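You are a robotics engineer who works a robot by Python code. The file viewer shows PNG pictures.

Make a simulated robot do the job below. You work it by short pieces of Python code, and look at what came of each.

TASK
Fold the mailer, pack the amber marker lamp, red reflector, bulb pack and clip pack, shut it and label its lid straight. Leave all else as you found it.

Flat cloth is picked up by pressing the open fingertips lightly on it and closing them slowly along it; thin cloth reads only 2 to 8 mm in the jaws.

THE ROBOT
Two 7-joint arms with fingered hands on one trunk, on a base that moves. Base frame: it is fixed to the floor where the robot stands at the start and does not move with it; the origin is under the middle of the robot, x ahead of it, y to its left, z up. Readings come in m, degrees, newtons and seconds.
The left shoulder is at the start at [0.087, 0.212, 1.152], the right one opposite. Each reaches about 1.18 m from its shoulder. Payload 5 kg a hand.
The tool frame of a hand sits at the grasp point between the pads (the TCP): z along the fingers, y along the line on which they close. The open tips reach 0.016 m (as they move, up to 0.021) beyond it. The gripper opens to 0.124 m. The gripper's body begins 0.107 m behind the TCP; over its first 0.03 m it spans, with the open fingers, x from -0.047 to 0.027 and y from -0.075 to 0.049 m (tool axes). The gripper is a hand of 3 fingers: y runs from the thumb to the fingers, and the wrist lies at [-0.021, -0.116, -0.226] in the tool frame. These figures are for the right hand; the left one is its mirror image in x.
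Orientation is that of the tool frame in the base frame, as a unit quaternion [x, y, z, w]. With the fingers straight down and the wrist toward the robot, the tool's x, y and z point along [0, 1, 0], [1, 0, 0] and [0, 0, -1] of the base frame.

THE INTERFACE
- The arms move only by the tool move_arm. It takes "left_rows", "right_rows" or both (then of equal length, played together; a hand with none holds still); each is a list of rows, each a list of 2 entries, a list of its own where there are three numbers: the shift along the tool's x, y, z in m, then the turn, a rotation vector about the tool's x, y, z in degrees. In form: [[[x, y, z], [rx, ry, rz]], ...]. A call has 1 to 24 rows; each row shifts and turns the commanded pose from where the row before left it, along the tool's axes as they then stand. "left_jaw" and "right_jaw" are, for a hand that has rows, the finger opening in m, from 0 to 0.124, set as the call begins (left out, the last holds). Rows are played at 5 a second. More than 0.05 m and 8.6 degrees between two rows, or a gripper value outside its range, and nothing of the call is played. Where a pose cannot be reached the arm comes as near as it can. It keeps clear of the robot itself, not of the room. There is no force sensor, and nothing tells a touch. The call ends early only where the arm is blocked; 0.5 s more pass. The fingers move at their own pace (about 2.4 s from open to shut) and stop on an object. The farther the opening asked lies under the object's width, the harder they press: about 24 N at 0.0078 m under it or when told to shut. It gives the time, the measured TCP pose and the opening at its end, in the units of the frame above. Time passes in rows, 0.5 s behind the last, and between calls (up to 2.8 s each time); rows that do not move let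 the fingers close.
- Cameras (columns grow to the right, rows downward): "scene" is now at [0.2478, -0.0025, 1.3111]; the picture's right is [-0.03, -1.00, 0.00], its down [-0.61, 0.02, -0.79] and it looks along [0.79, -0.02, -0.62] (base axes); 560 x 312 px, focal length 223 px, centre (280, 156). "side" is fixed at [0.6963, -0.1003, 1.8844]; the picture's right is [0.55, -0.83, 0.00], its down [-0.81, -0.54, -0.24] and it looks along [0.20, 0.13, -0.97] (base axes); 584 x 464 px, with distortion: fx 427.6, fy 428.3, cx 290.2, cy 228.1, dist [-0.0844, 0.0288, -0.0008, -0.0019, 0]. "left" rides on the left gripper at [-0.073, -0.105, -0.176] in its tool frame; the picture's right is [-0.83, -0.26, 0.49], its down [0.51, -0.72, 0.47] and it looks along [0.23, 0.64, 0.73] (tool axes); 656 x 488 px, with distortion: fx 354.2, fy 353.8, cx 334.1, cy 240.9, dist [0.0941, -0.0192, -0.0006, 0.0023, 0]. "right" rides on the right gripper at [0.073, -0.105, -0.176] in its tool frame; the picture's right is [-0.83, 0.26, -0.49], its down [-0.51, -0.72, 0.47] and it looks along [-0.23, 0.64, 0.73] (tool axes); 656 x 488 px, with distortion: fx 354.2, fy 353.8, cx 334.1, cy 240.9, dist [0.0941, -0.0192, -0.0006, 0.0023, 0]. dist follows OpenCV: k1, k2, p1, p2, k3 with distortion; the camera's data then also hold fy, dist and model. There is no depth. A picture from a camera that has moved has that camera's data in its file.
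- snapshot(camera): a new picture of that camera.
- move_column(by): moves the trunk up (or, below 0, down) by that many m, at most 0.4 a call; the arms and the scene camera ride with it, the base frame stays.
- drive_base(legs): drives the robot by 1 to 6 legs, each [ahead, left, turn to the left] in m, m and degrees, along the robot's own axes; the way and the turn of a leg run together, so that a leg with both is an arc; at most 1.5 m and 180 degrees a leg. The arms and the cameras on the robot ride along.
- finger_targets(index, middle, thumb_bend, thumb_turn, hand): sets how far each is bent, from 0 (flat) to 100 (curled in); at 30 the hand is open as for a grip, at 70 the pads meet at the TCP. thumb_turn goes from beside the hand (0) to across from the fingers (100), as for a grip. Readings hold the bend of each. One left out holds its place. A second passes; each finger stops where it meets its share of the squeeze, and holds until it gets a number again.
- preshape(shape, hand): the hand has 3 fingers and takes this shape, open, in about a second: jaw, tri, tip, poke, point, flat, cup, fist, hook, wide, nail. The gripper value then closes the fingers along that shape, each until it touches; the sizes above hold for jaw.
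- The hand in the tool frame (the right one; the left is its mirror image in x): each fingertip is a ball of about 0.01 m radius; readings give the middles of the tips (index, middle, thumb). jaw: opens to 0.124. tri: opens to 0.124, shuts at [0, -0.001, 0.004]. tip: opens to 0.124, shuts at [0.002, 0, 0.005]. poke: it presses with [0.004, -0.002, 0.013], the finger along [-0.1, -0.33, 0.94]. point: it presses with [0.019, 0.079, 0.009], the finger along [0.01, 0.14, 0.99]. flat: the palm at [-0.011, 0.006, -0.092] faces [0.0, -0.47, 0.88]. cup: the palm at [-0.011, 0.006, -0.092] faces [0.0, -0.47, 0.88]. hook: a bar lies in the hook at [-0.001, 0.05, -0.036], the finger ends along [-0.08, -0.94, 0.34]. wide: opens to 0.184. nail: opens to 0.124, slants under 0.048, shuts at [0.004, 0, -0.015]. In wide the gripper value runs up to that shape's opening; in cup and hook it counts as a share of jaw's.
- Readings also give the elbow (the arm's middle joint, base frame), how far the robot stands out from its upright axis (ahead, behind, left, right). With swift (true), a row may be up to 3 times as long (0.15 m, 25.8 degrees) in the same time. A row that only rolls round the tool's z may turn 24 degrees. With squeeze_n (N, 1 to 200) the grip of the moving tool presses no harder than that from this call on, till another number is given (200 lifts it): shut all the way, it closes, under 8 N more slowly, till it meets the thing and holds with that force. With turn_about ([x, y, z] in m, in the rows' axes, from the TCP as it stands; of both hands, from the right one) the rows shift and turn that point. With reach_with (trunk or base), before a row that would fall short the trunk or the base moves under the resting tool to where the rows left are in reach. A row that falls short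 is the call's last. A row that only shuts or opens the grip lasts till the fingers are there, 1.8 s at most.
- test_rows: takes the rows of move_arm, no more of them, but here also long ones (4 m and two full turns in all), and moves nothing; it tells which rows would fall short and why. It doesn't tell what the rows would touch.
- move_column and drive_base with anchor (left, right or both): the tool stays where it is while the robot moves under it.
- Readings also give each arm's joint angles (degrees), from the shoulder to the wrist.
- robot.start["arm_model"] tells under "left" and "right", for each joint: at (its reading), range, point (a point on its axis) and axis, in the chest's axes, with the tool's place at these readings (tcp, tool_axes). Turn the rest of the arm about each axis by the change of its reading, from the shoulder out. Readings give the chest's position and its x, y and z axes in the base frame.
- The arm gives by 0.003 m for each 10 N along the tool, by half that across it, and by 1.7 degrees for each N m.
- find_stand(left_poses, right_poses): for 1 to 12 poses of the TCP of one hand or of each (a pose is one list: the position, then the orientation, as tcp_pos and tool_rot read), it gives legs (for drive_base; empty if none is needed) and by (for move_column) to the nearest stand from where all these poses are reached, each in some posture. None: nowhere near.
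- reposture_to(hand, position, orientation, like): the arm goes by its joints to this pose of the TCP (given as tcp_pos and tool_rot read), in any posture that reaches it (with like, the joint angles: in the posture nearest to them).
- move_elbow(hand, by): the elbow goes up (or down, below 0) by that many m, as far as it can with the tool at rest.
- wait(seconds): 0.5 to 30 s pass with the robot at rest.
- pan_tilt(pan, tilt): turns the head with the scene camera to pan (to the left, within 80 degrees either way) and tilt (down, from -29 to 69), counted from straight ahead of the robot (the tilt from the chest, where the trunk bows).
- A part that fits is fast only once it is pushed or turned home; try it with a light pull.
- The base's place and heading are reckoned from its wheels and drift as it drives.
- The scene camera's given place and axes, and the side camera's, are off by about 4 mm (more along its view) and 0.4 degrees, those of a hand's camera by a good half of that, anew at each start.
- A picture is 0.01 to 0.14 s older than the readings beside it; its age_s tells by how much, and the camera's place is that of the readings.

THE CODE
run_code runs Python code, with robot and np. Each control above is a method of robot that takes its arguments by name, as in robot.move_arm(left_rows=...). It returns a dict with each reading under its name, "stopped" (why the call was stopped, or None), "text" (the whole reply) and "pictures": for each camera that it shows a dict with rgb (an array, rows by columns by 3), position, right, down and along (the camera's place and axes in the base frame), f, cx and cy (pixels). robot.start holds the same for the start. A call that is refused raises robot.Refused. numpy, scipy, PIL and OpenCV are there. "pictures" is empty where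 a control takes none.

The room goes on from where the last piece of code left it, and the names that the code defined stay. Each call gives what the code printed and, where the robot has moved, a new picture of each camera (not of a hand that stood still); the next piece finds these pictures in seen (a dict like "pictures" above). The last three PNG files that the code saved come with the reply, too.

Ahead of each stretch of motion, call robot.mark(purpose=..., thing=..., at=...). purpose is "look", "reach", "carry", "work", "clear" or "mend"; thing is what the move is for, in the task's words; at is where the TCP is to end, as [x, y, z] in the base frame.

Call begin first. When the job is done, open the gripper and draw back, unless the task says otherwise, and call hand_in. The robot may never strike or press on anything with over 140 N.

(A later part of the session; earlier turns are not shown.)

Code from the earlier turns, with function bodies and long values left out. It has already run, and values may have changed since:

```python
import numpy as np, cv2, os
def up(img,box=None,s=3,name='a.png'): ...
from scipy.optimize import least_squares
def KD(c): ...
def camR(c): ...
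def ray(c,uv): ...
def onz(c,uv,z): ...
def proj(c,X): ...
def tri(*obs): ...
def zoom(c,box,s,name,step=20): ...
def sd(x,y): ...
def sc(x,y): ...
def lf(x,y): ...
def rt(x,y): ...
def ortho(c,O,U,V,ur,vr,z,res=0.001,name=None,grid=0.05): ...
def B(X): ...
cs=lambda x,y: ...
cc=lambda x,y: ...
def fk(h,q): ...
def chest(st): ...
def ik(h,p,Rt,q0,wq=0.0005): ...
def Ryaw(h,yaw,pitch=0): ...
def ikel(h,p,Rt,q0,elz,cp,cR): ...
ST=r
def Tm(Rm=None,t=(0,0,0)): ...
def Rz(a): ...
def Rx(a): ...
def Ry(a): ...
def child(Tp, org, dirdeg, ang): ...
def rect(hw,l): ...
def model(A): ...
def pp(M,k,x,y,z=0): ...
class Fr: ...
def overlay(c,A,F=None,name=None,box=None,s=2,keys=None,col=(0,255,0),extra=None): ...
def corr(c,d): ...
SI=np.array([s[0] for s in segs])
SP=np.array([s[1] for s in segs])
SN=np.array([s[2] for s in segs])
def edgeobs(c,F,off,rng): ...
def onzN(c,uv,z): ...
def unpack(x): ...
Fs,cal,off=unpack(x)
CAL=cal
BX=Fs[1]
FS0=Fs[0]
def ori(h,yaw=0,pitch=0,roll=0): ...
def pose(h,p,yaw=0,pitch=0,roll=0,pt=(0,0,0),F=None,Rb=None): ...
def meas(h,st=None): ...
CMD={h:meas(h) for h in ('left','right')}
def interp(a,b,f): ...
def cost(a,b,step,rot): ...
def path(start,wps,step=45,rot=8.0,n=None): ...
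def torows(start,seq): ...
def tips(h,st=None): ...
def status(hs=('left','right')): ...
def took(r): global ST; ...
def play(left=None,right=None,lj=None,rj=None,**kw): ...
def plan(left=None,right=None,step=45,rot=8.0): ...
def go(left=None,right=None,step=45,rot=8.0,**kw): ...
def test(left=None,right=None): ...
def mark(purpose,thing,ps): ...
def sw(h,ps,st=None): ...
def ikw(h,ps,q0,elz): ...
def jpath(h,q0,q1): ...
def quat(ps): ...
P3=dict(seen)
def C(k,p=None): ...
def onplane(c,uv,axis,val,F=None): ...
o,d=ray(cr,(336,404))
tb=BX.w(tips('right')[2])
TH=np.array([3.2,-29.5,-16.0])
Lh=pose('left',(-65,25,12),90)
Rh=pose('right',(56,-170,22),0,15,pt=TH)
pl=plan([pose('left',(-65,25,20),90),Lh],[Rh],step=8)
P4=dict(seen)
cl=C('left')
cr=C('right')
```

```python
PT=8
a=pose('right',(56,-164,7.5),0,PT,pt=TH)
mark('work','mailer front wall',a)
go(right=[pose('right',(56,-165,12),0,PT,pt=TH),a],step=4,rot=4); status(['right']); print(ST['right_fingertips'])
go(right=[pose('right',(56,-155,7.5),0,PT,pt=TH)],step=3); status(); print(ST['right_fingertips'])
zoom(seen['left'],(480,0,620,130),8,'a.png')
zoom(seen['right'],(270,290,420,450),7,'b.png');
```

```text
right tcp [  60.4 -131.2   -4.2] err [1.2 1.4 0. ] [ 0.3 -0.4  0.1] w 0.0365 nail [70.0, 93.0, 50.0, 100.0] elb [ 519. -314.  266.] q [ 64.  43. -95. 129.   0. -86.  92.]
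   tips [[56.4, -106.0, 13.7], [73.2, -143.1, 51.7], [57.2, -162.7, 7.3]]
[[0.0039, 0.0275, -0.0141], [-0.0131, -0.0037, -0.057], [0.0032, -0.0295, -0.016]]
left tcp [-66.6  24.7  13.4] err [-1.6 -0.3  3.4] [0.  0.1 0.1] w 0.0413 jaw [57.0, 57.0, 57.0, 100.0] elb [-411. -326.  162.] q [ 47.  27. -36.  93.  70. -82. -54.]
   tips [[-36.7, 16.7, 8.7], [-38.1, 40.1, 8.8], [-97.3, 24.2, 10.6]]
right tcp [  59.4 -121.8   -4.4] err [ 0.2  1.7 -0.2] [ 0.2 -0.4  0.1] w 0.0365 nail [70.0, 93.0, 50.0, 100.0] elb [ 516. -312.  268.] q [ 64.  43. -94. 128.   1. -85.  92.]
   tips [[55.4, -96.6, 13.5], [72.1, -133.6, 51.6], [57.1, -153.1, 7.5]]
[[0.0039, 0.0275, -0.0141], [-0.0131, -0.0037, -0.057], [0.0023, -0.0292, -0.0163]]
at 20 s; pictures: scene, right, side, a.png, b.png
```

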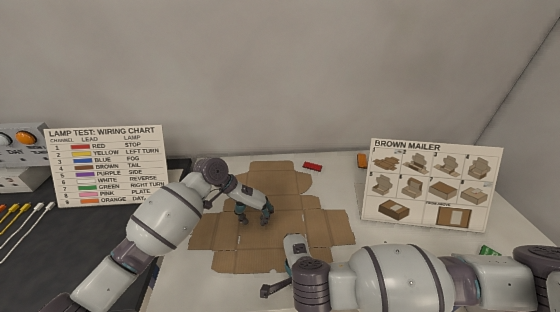

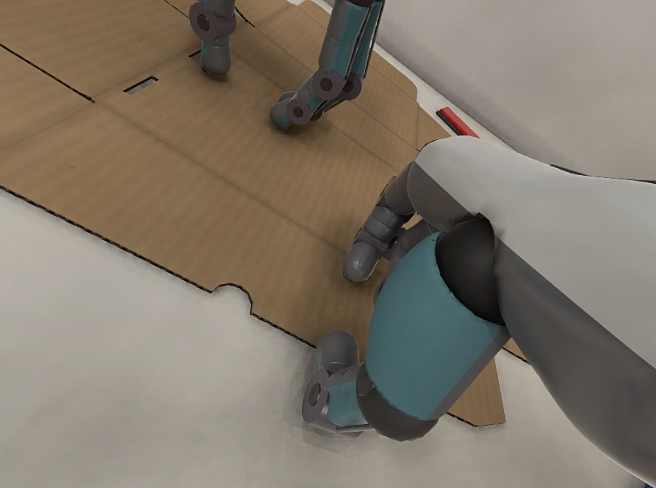

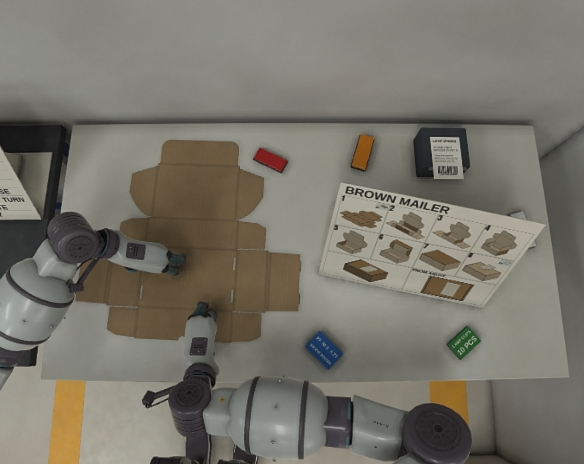

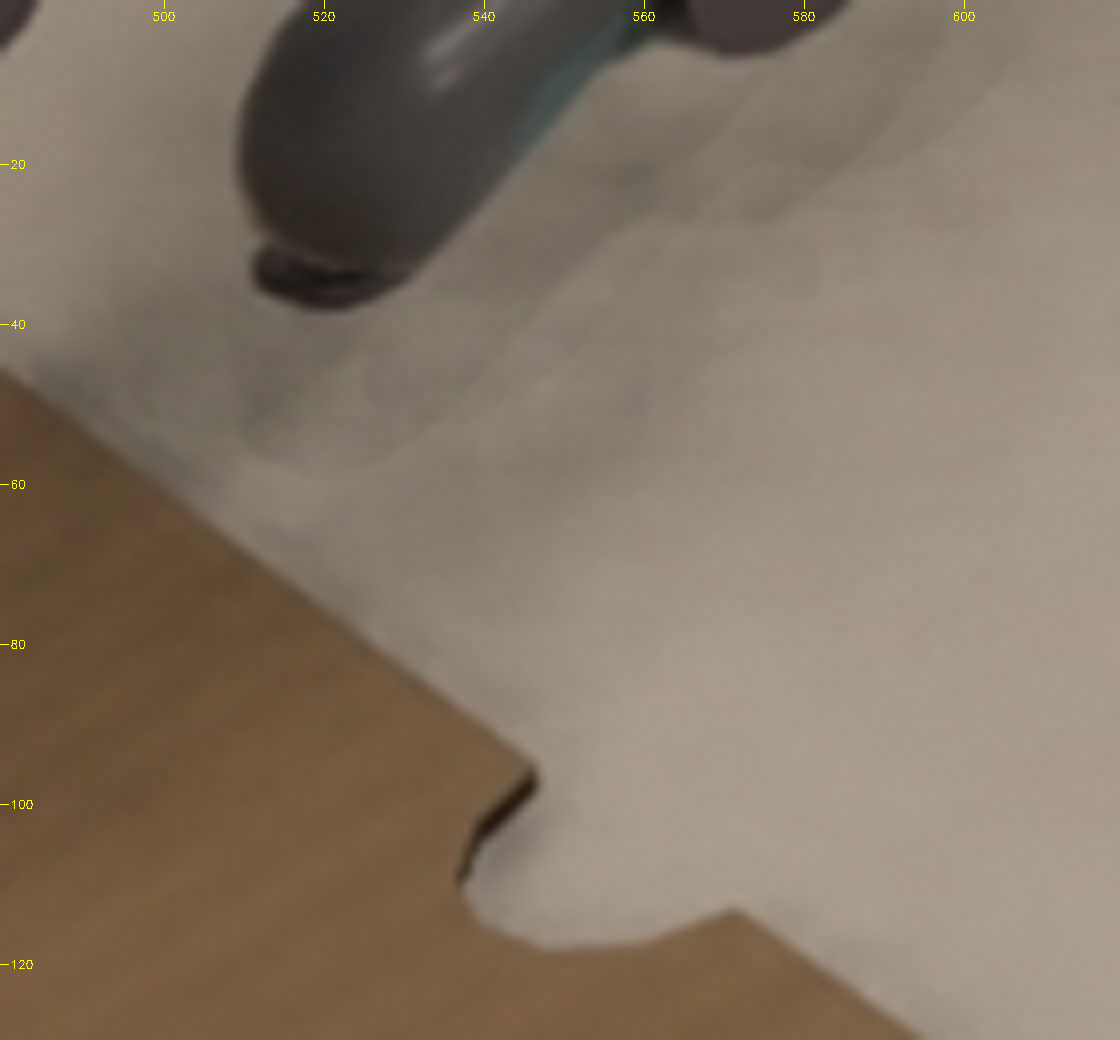

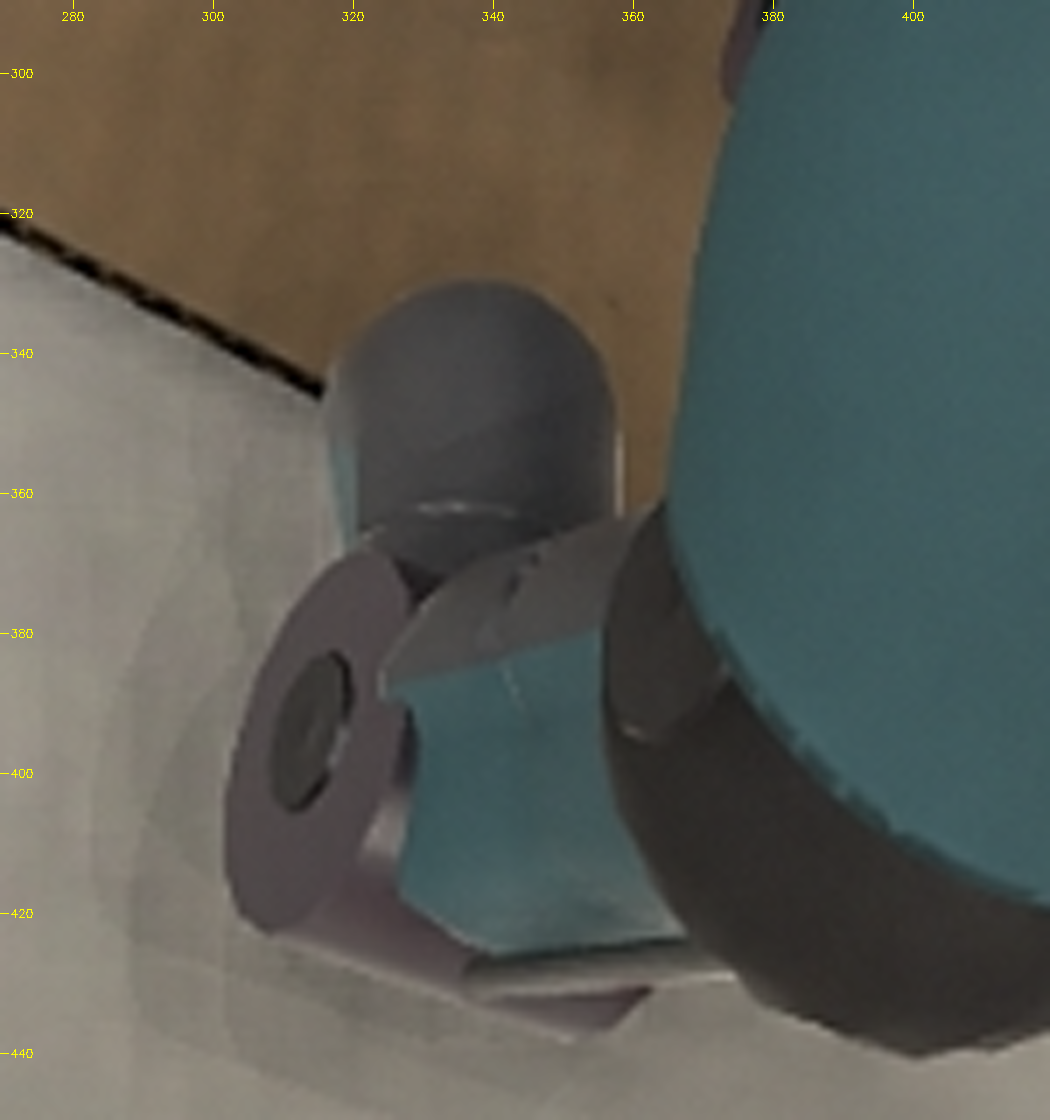

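```python
def snap(*ks):
    global PIC
    for k in ks or ('left','right','scene','side'):
        r=robot.snapshot(camera=k); PIC[k]=r['pictures'][k]
    return PIC
PIC={}
def C(k,p=None): return corr((p or PIC)[k],CAL[k])
snap(); P5=dict(PIC)
zoom(PIC['left'],(440,0,600,130),7,'a.png')
zoom(PIC['right'],(200,260,420,450),5,'b.png');
cr=C('right'); cl=C('left')
print(proj(cl,BX.w(tips('right'))).round(1), onplane(cr,(300,339),2,0),onplane(cr,(180,274.5),2,0))
```

```text
[[425.5 100.7]
 [451.3   3.7]
 [503.3  53.7]] [  37.7135 -155.0104    0.    ] [ -27.9832 -153.9907    0.    ]
at 20 s; pictures: a.png, b.png
```

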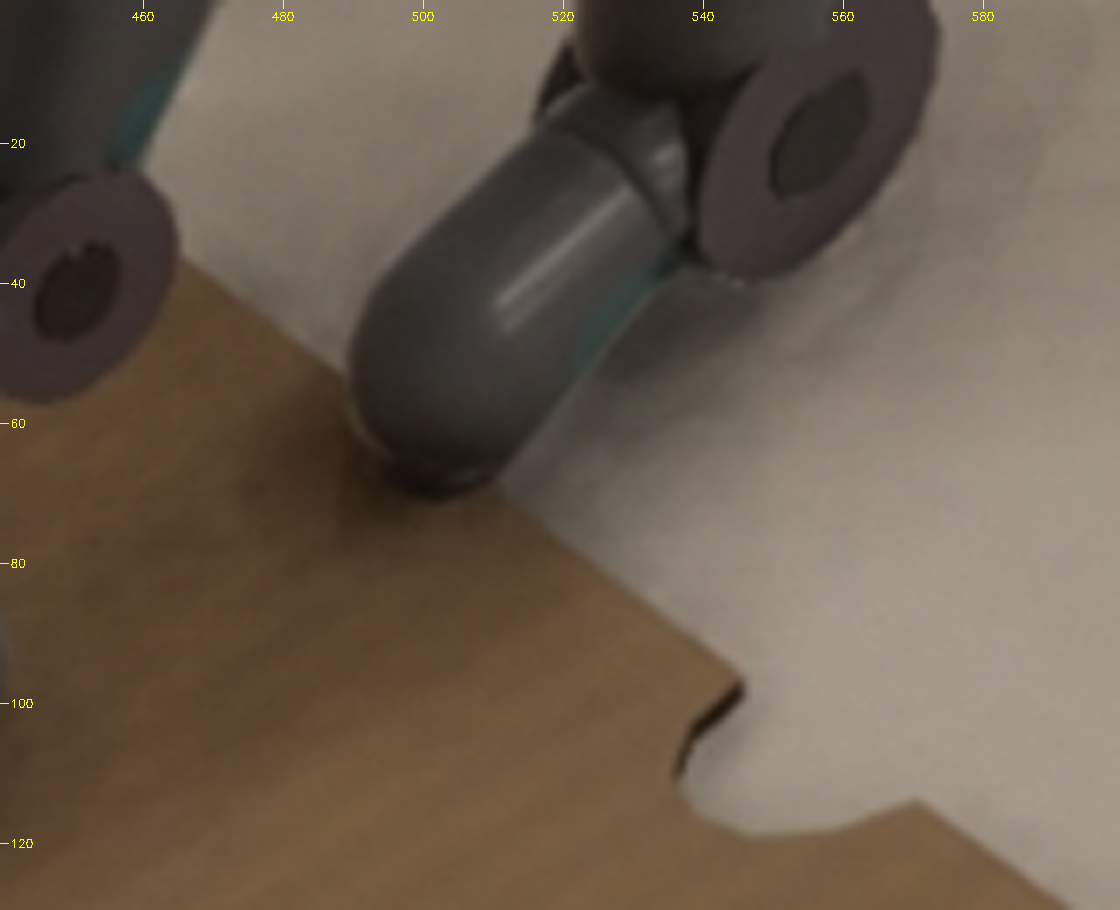

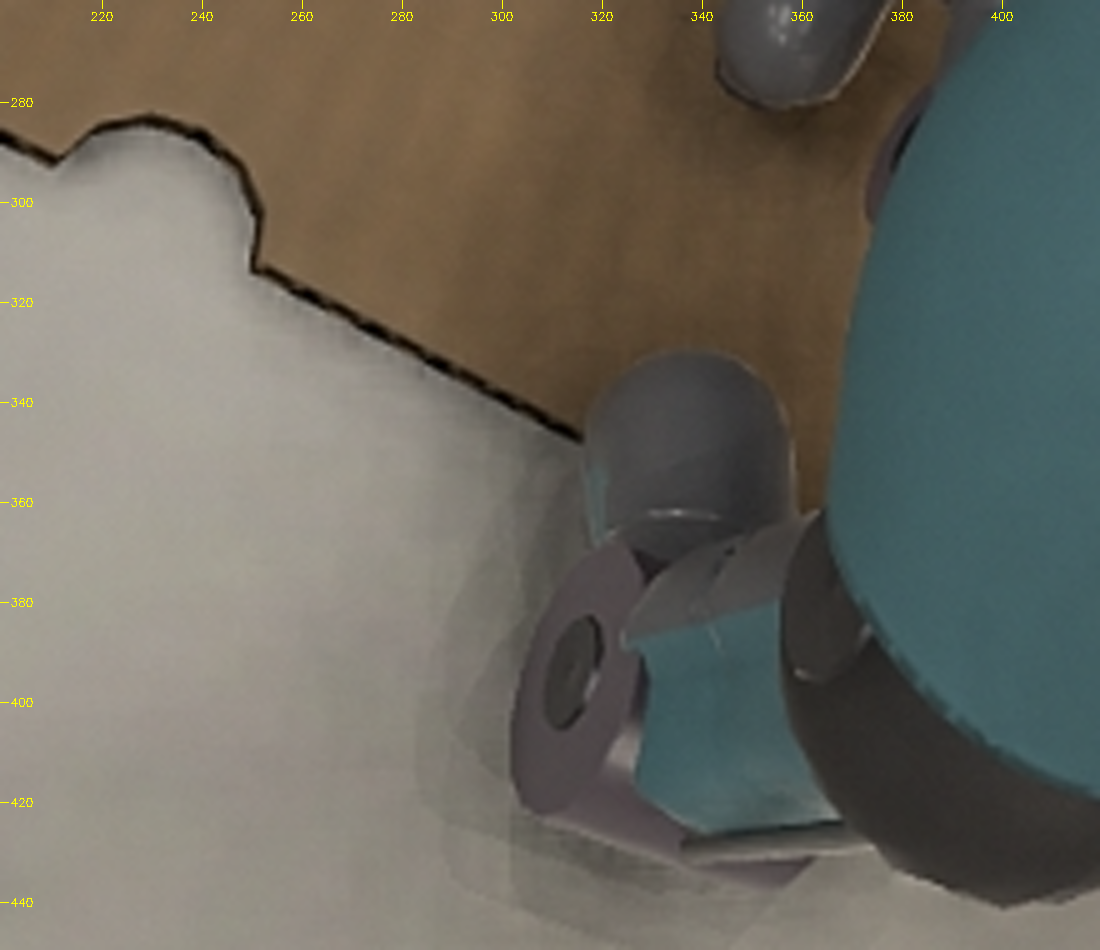

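```python
X,r_=tri((cl,(556.5,18.5)),(cr,(314.3,394))); print('IP cap',BX.b(X),r_)
X,r_=tri((cl,(504,53)),(cr,(337,350.5))); print('ball',BX.b(X),r_)
X,r_=tri((cl,(545.5,97)),(cr,(250.5,312.5))); print('notchR',BX.b(X),r_)
X,r_=tri((cl,(570.5,114)),(cr,(211.5,291))); print('notchL',BX.b(X),r_)
PT=11
a=pose('right',(56,-166,2.5),0,PT,pt=TH)
mark('mend','mailer front wall',a)
go(right=[pose('right',(56,-166,8.5),0,PT,pt=TH),a],step=3,rot=4); status(['right']); print(ST['right_fingertips'])
snap('left','right')
zoom(PIC['left'],(440,0,600,130),7,'a.png');
```

```text
IP cap [  47.8744 -182.8846   13.2511] [0.0012566956580970315, 0.0012566956580970685]
ball [  57.2151 -154.279     6.5059] [0.0009622897628899441, 0.0009622897628898153]
notchR [  10.2984 -152.9444   -1.5129] [0.0011135010599948353, 0.0011135010599947492]
notchL [ -11.4261 -153.1907   -0.6096] [0.0007613913488438049, 0.000761391348843892]
right tcp [  59.9 -134.4   -5.8] err [ 0.7 -0.4  1.8] [-0.1 -0.3  0.3] w 0.0362 nail [70.0, 93.0, 50.0, 100.0] elb [ 519. -320.  266.] q [ 63.  43. -96. 129.  -4. -86.  94.]
   tips [[55.7, -110.0, 13.2], [72.8, -148.7, 49.5], [58.2, -164.5, 5.6]]
[[0.0039, 0.0275, -0.0141], [-0.0131, -0.0037, -0.057], [0.0018, -0.0274, -0.0169]]
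at 22 s; pictures: scene, right, side, a.png
```

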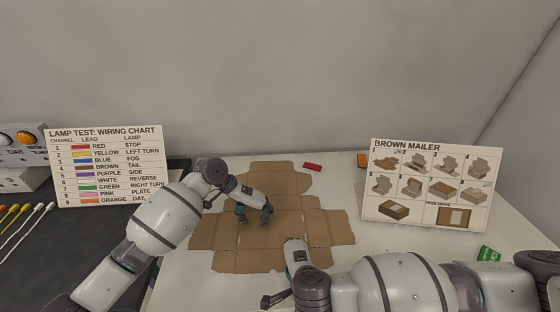

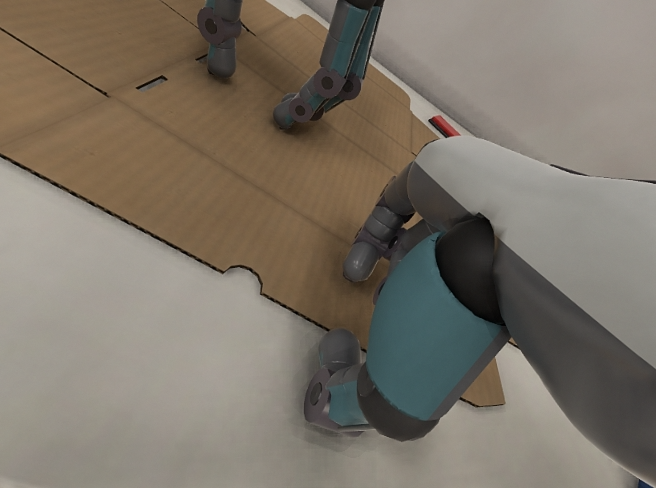

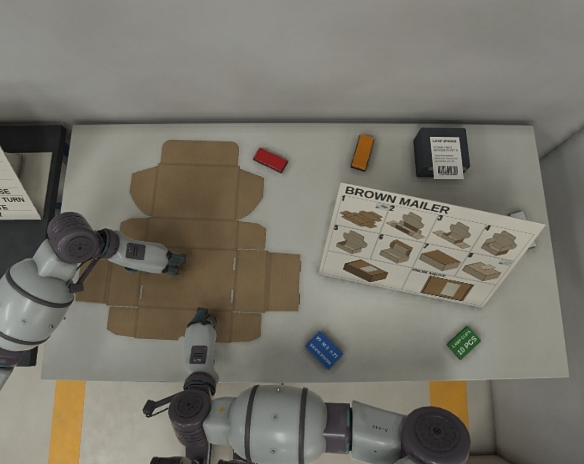

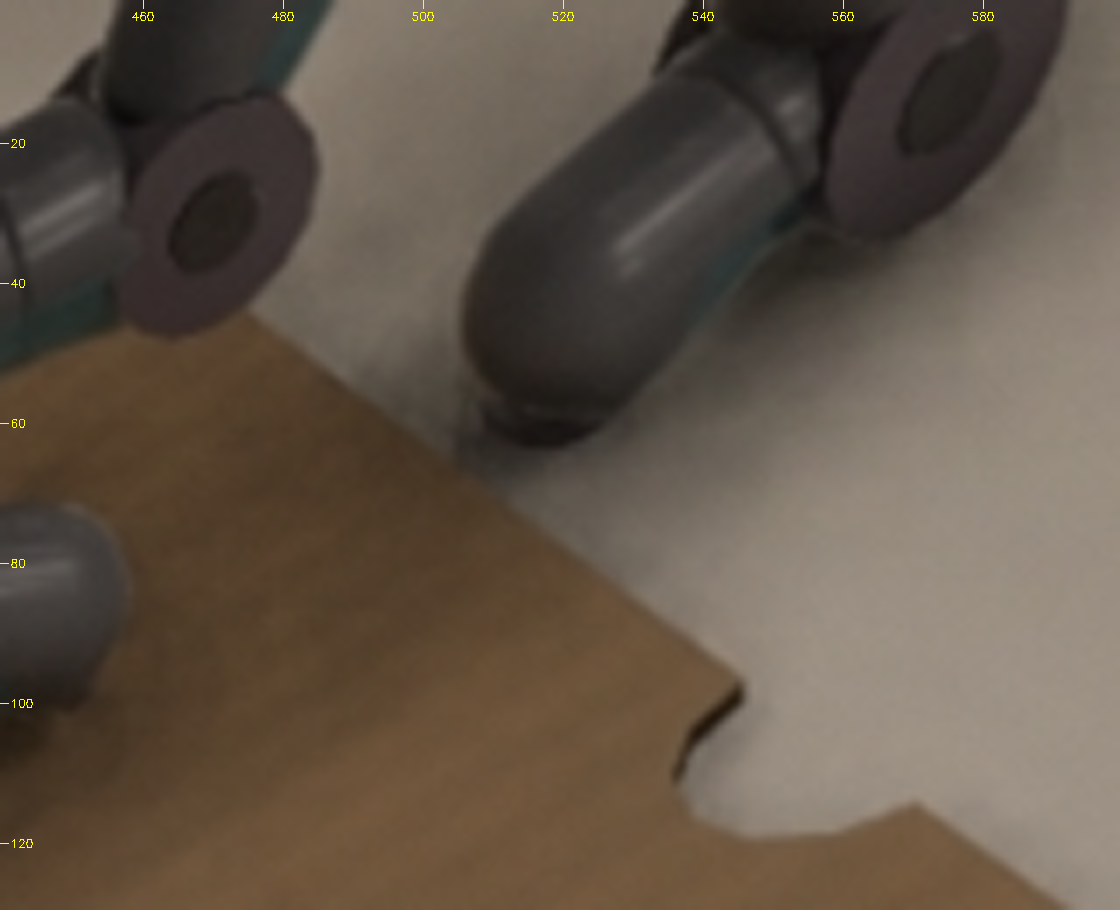

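```python
a=pose('right',(56,-155.5,3.0),0,PT,pt=TH)
mark('work','mailer front wall',a)
go(right=[a],step=2.5); status(); print(ST['right_fingertips'])
snap('left','right')
zoom(PIC['left'],(440,0,600,130),7,'a.png');
zoom(PIC['right'],(200,260,420,450),5,'b.png');
```

```text
left tcp [-66.5  24.8  13.6] err [-1.5 -0.2  3.6] [ 0.3  0.  -0. ] w 0.04 jaw [57.0, 57.0, 57.0, 100.0] elb [-411. -326.  162.] q [ 47.  27. -36.  92.  70. -82. -54.]
   tips [[-37.1, 17.1, 8.1], [-38.0, 40.1, 9.0], [-97.7, 24.7, 9.7]]
right tcp [  59.3 -126.2   -4.9] err [ 0.1 -2.7  2.2] [-0.4 -0.3  0.5] w 0.037 nail [70.0, 93.0, 50.0, 100.0] elb [ 519. -317.  266.] q [ 64.  43. -95. 129.  -3. -85.  93.]
   tips [[55.1, -101.8, 14.0], [72.2, -140.3, 50.5], [55.9, -159.7, 5.3]]
[[0.0039, 0.0275, -0.0141], [-0.0131, -0.0037, -0.057], [0.0036, -0.031, -0.0162]]
at 23 s; pictures: scene, right, side, a.png, b.png
```

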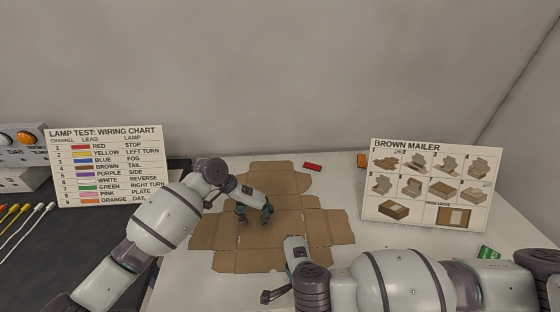

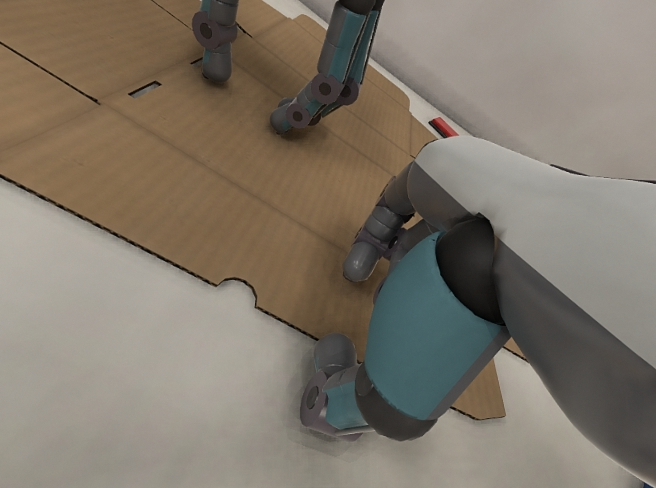

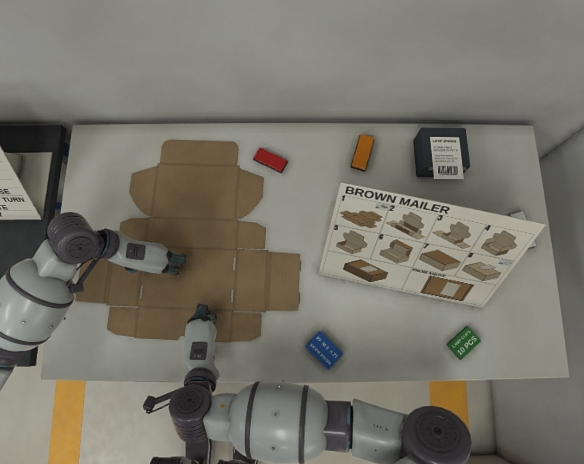

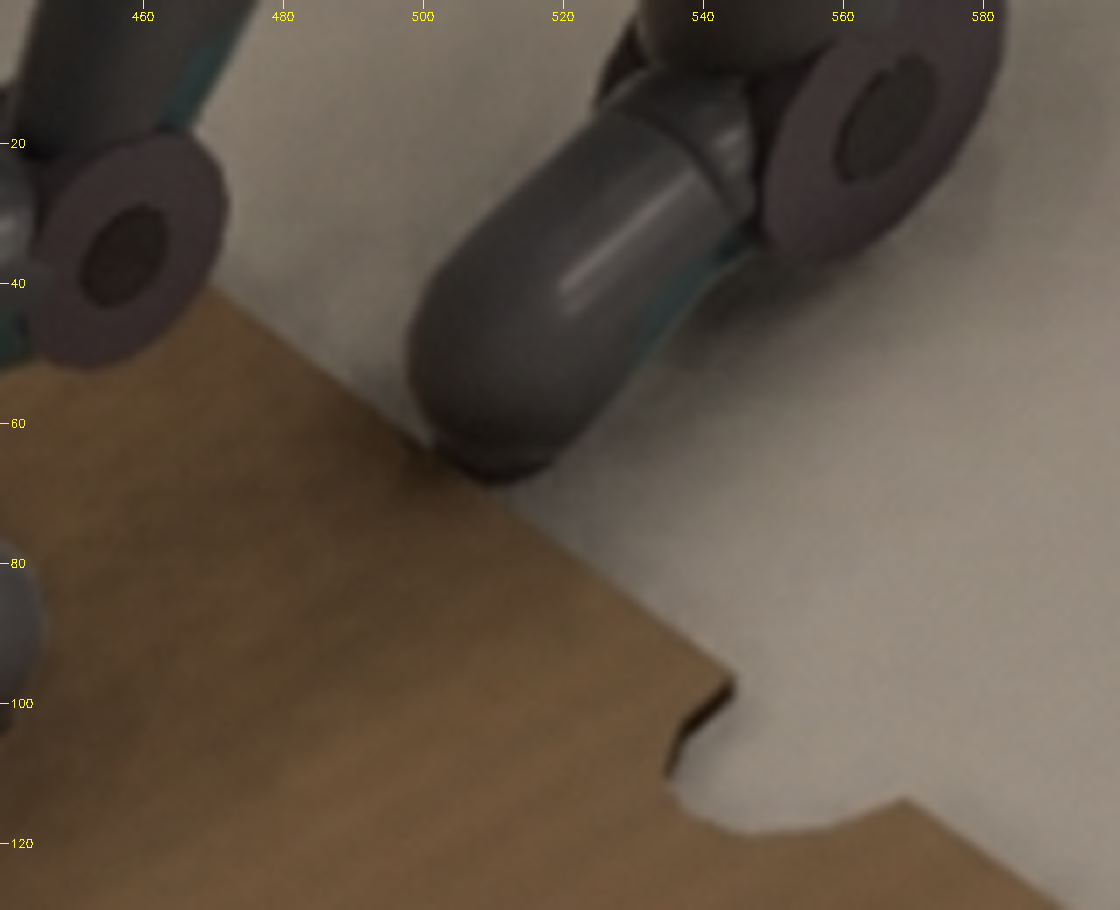

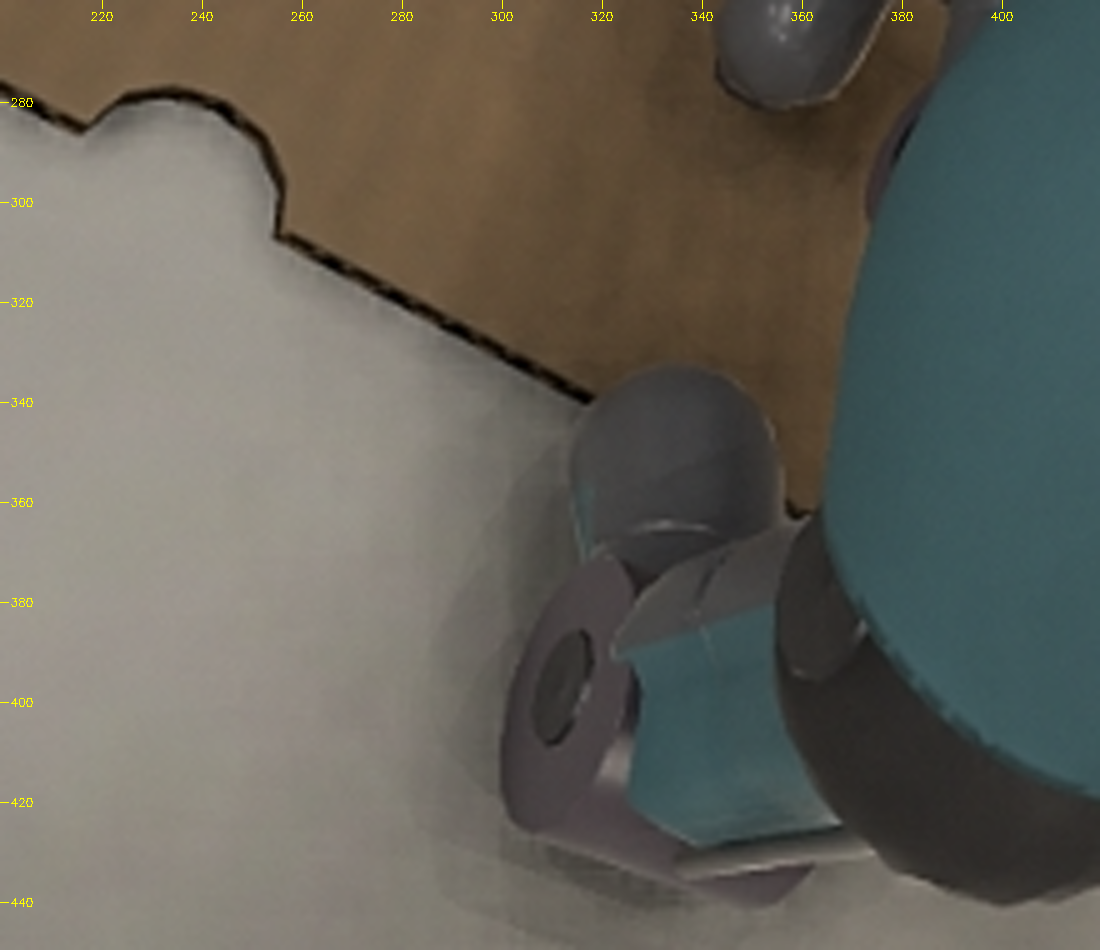

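```python
NT=np.array([3.2,-24.9,-5.4])
def arcF(th,r,pit,u=56): 
    t=np.radians(th); return pose('right',(u,-77-r*np.cos(t),-4+r*np.sin(t)),0,pit,pt=NT)
seq=[arcF(0,71.5,12),arcF(2,71.5,14),arcF(5,71.5,17),arcF(9,71.5,20),arcF(13,71.5,23)]
mark('work','mailer front wall',seq[-1])
play(right=seq); status(); print(ST['right_fingertips'])
snap('left','right')
zoom(PIC['left'],(440,0,600,130),7,'a.png');
zoom(PIC['right'],(200,260,420,450),5,'b.png');
```

```text
left tcp [-66.4  25.8  13.6] err [-1.4  0.8  3.6] [ 0.2 -0.3  0.2] w 0.0407 jaw [57.0, 57.0, 56.0, 100.0] elb [-410. -325.  162.] q [ 47.  27. -36.  93.  70. -82. -54.]
   tips [[-36.6, 17.1, 8.5], [-37.9, 41.2, 9.2], [-97.9, 25.5, 10.8]]
right tcp [  60.  -119.5   16.7] err [ 0.8  2.2 -0.1] [ 0.3 -0.4  0.5] w 0.0356 nail [70.0, 93.0, 50.0, 100.0] elb [ 521. -324.  254.] q [ 62.  43. -99. 130. -19. -88.  96.]
   tips [[55.7, -99.8, 40.5], [72.9, -145.2, 67.7], [57.9, -151.2, 20.8]]
[[0.0039, 0.0275, -0.0141], [-0.0131, -0.0037, -0.057], [0.0023, -0.0275, -0.0163]]
at 25 s; pictures: scene, right, side, a.png, b.png
```

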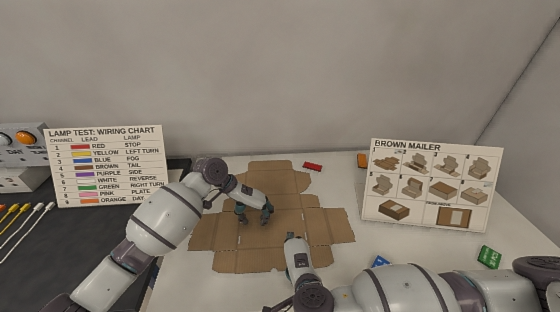

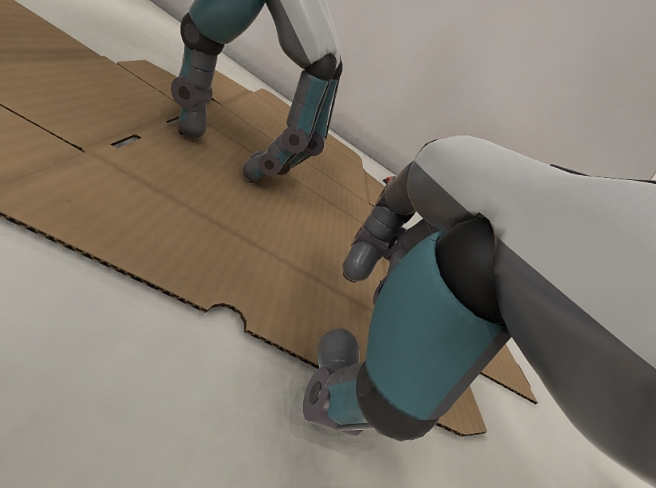

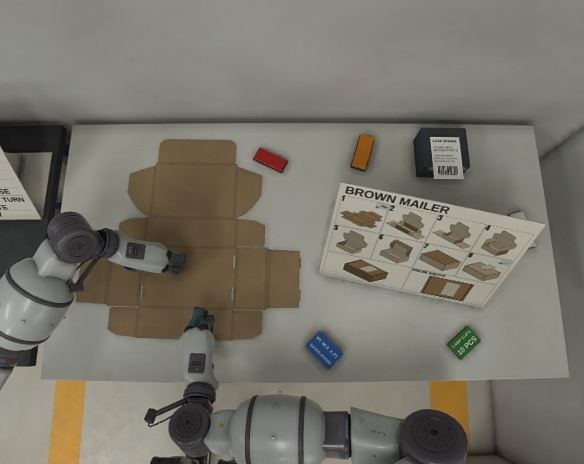

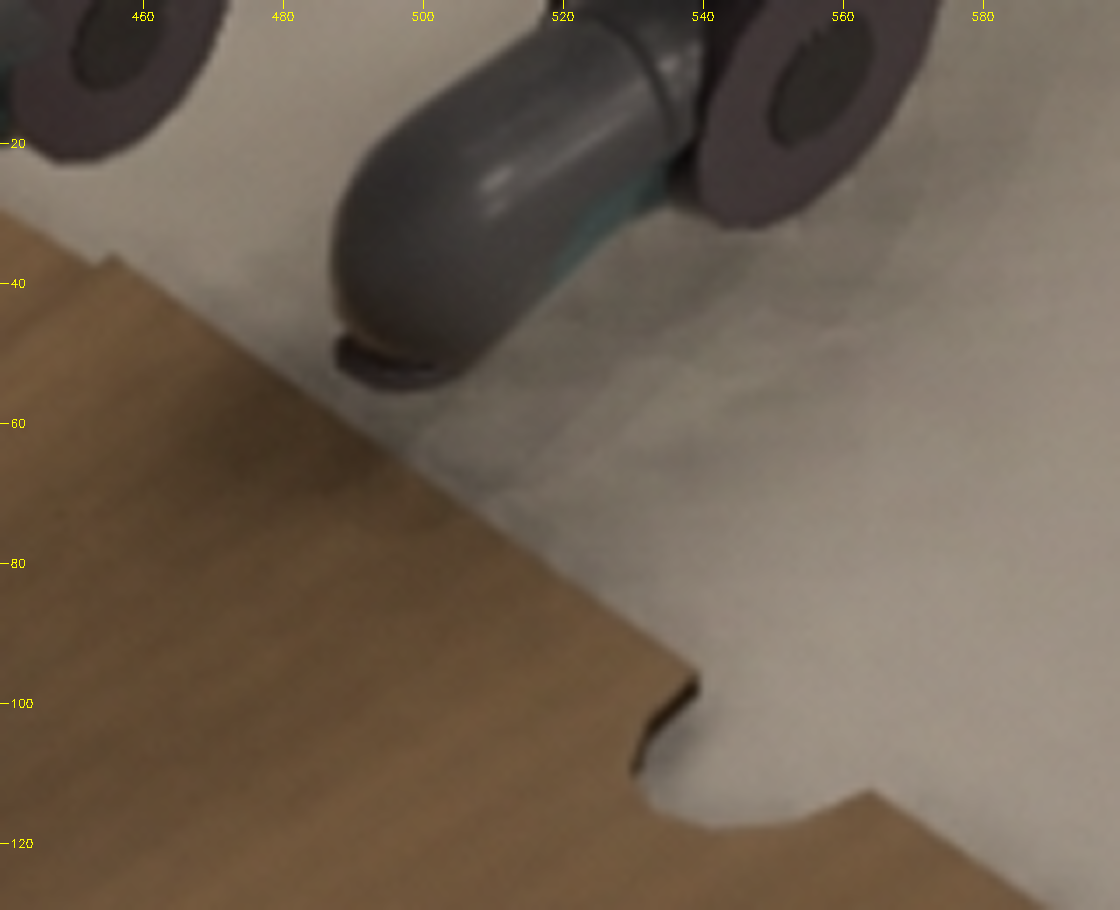

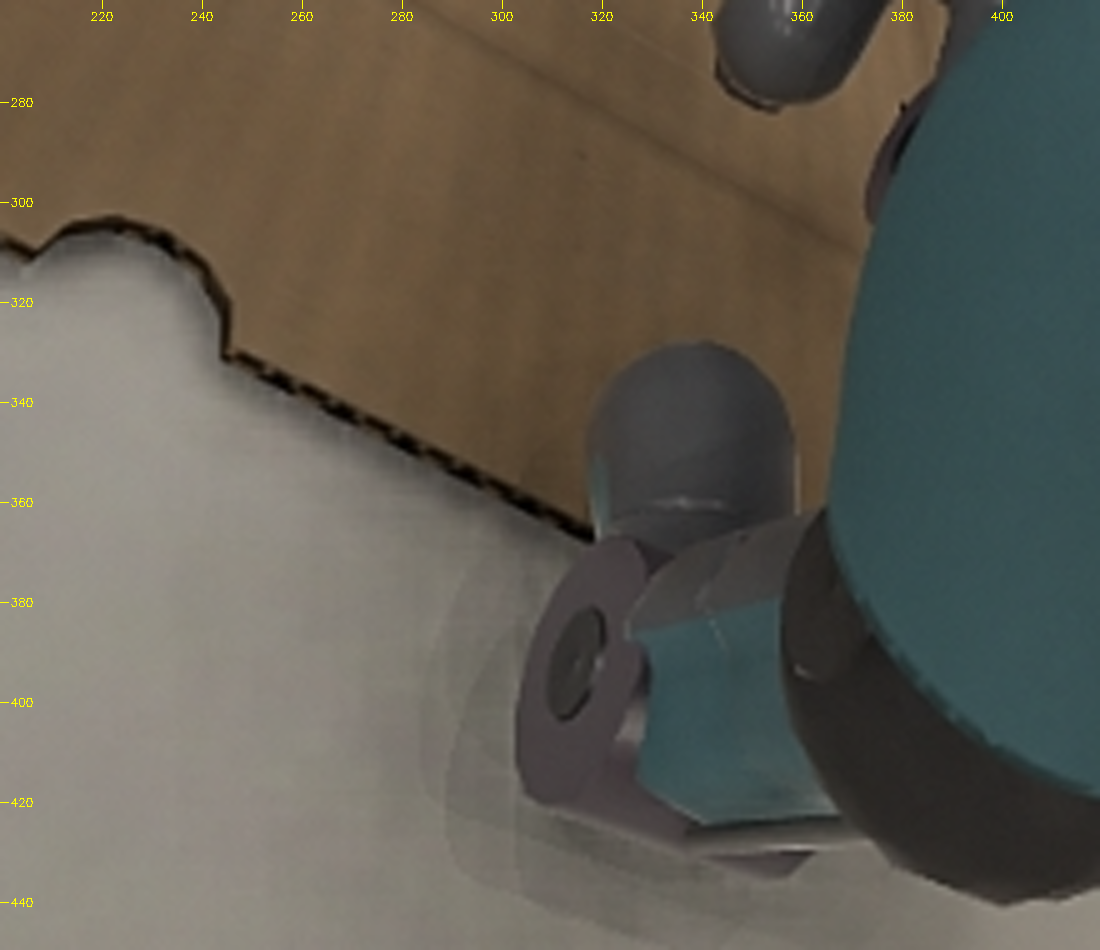

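```python
cl=C('left'); cr=C('right')
X,r_=tri((cl,(539.3,96)),(cr,(244.5,329.5))); print('notchR',BX.b(X),r_)
X,r_=tri((cl,(564,112.5)),(cr,(206,310))); print('notchL',BX.b(X),r_)
OFF=off.copy()
def fitflat(F,cams,use=None,rng=(14,8)):
    x=np.array([0,0,0.])
    mk=lambda x:Fr(F.O+np.r_[x[:2]/1000,0],F.yaw+x[2])
    for rg in rng:
        obs=[edgeobs(c,mk(x),OFF,rg) for c in cams]
        def res(x):
            rr=[]
            for c,o in zip(cams,obs):
                if len(o)==0: continue
                j=o[:,0].astype(int); b=mk(x).b(onzN(c,o[:,1:],F.O[2]))[:,:2]
                e=((b-SP[j])*SN[j]).sum(1)-OFF[SI[j]]
                rr.append(e if use is None else e[np.isin(SI[j],use)])
            return np.concatenate(rr)
        x=least_squares(res,x,loss='soft_l1').x
    return mk(x),np.std(res(x)),len(res(x))
Fs_,sd_,n_=fitflat(FS0,[C('side')]); print(FS0.b(Fs_.O),Fs_.yaw-FS0.yaw,sd_,n_)
for k in ('left','right','scene'):
    F_,sd_,n_=fitflat(BX,[C(k)]); print(k,BX.b(F_.O),F_.yaw-BX.yaw,sd_,n_)
zoom(PIC['right'],(0,190,330,380),4,'a.png'); zoom(P5['right'],(0,160,330,350),4,'b.png');
```

```text
notchR [  12.2028 -150.138     1.6092] [0.0012095223169890194, 0.0012095223169887616]
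notchL [  -9.2757 -150.9279    2.0225] [0.0009629089400076696, 0.0009629089400076653]
[0.0027 0.0427 0.    ] 0.0009485468476739811 0.2933777242395955 113
left [-6.1994  0.2404  0.    ] 1.9038196832469794 1.2098273941842153 42
right [1.5206 2.0543 0.    ] 1.635837105558771 2.2666587480108165 41
scene [-0.133   0.3621  0.    ] -0.06343595688026227 0.3678735259918385 83
at 25 s; pictures: a.png, b.png
```

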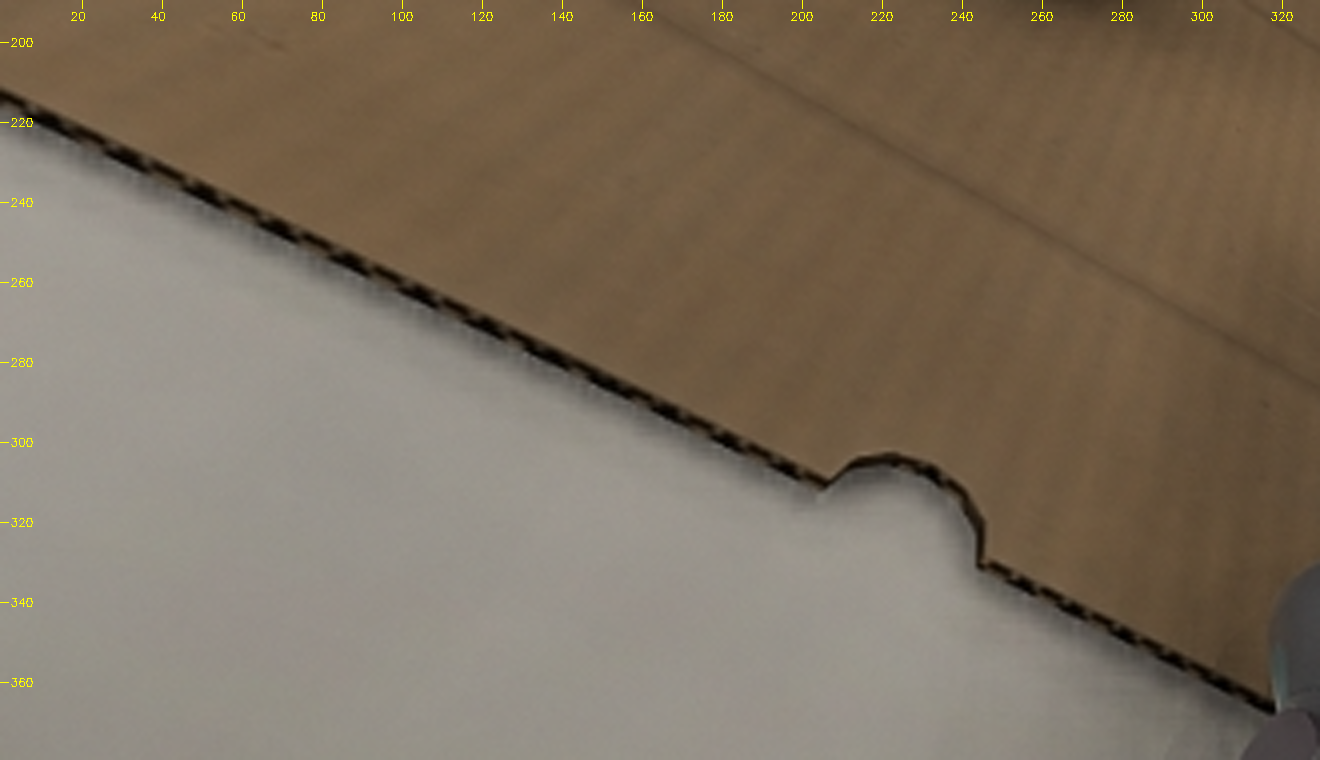

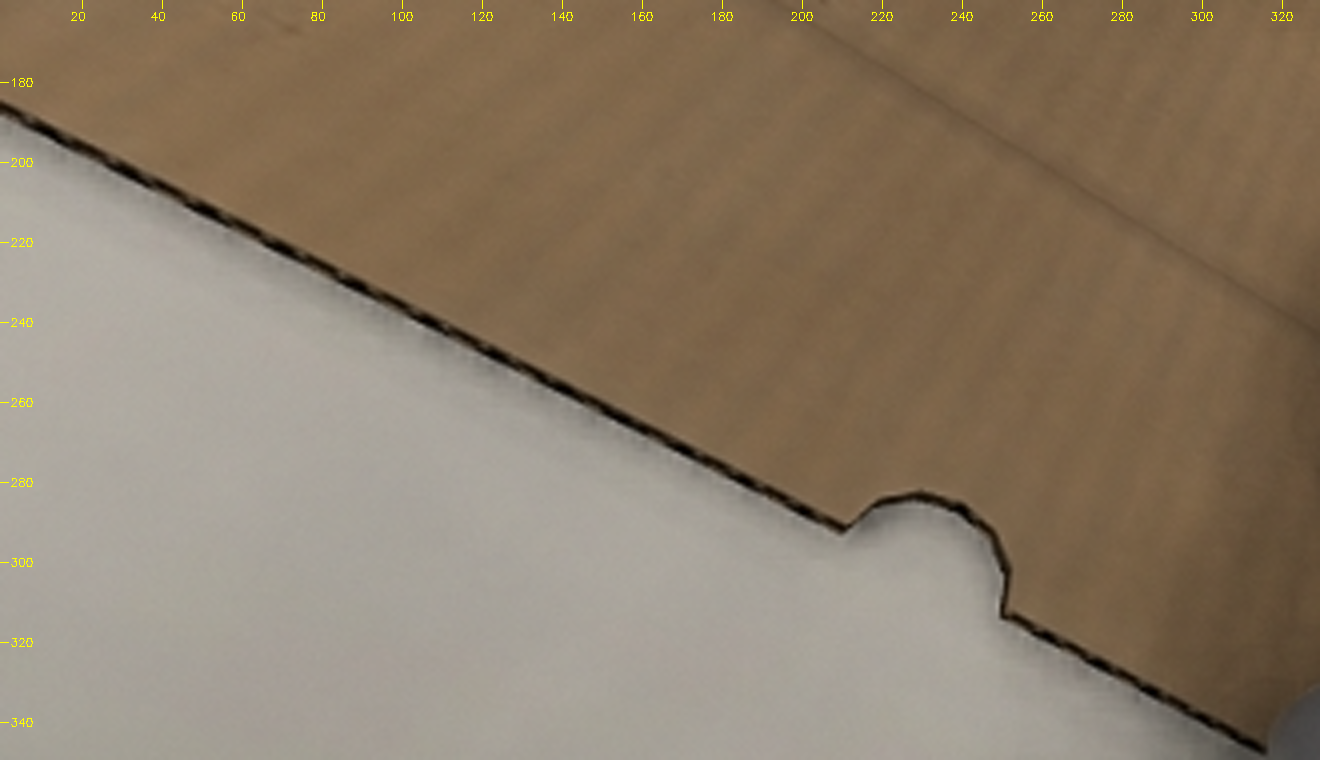

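```python
snap()
Fs_,sd_,n_=fitflat(FS0,[C('side')],use=range(2,11)); print(FS0.b(Fs_.O),Fs_.yaw-FS0.yaw,sd_,n_)
BXI=Fr(BX.O,BX.yaw)   # initial blank frame in robot frame; FS0 is the same in side-camera frame
def side2robot(c):
    c=dict(c); Rd=BXI.R@FS0.R.T
    c['position']=BXI.O+Rd@(np.array(c['position'])-FS0.O)
    for k in ('right','down','along'): c[k]=Rd@np.array(c[k])
    return c
def C(k,p=None):
    c=corr((p or PIC)[k],CAL[k]); return side2robot(c) if k=='side' else c
BX,sd_,n_=fitflat(BXI,[C('side'),C('scene')],use=range(2,11)); print(BXI.b(BX.O),BX.yaw-BXI.yaw,sd_)
print(tips('right'), BX.b(X))
U=40
def NP(v,w,pit,u=U): return pose('right',(u,v,w),0,pit,pt=NT)
def arcF(th,r,pit,u=U): 
    t=np.radians(th); return NP(-77-r*np.cos(t),-4+r*np.sin(t),pit,u)
seq=path(CMD['right'],[NP(-162,6,14,46),NP(-160,-5,12)],8,5)+[NP(-156,-5.5,12),NP(-153,-5.5,12),NP(-151,-5,12)]+[arcF(2,73.5,14),arcF(6,73,17),arcF(11,73,21),arcF(17,73,25),arcF(24,73,28)]
mark('work','mailer front wall',seq[-1])
play(right=seq); status(); print(ST['right_fingertips'])
snap('left','right')
zoom(PIC['left'],(440,0,600,130),7,'a.png');
zoom(PIC['right'],(200,260,420,450),5,'b.png');
```

```text
[-0.3023  3.1053  0.    ] 1.1618986830774034 0.322274244678672 90
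[-0.3325  3.3107  0.    ] 1.0943206727069423 0.403102006711145
[[  54.1012 -104.1479   40.4846]
 [  70.4237 -149.9253   67.7032]
 [  55.2879 -155.5659   20.8078]] [ -11.8873 -154.0396    2.0225]
left tcp [-65.4  23.2  13.2] err [-1.1  0.3  3.2] [0.1 0.3 0.2] w 0.0408 jaw [57.0, 57.0, 57.0, 100.0] elb [-416. -321.  162.] q [ 47.  27. -36.  93.  70. -82. -54.]
   tips [[-35.8, 13.9, 9.6], [-36.7, 38.1, 8.5], [-95.5, 23.7, 10.5]]
right tcp [  44.7 -118.2   32.7] err [1.5 0.9 0.1] [ 0.1 -0.3  0.4] w 0.0358 nail [70.0, 93.0, 50.0, 100.0] elb [ 503. -332.  250.] q [  62.   42. -100.  130.  -25.  -89.   96.]
   tips [[40.5, -100.7, 58.1], [57.8, -148.3, 81.3], [41.4, -150.8, 33.8]]
[[0.0039, 0.0275, -0.0141], [-0.0131, -0.0037, -0.057], [0.0035, -0.0282, -0.0163]]
at 28 s; pictures: scene, right, side, a.png, b.png
```

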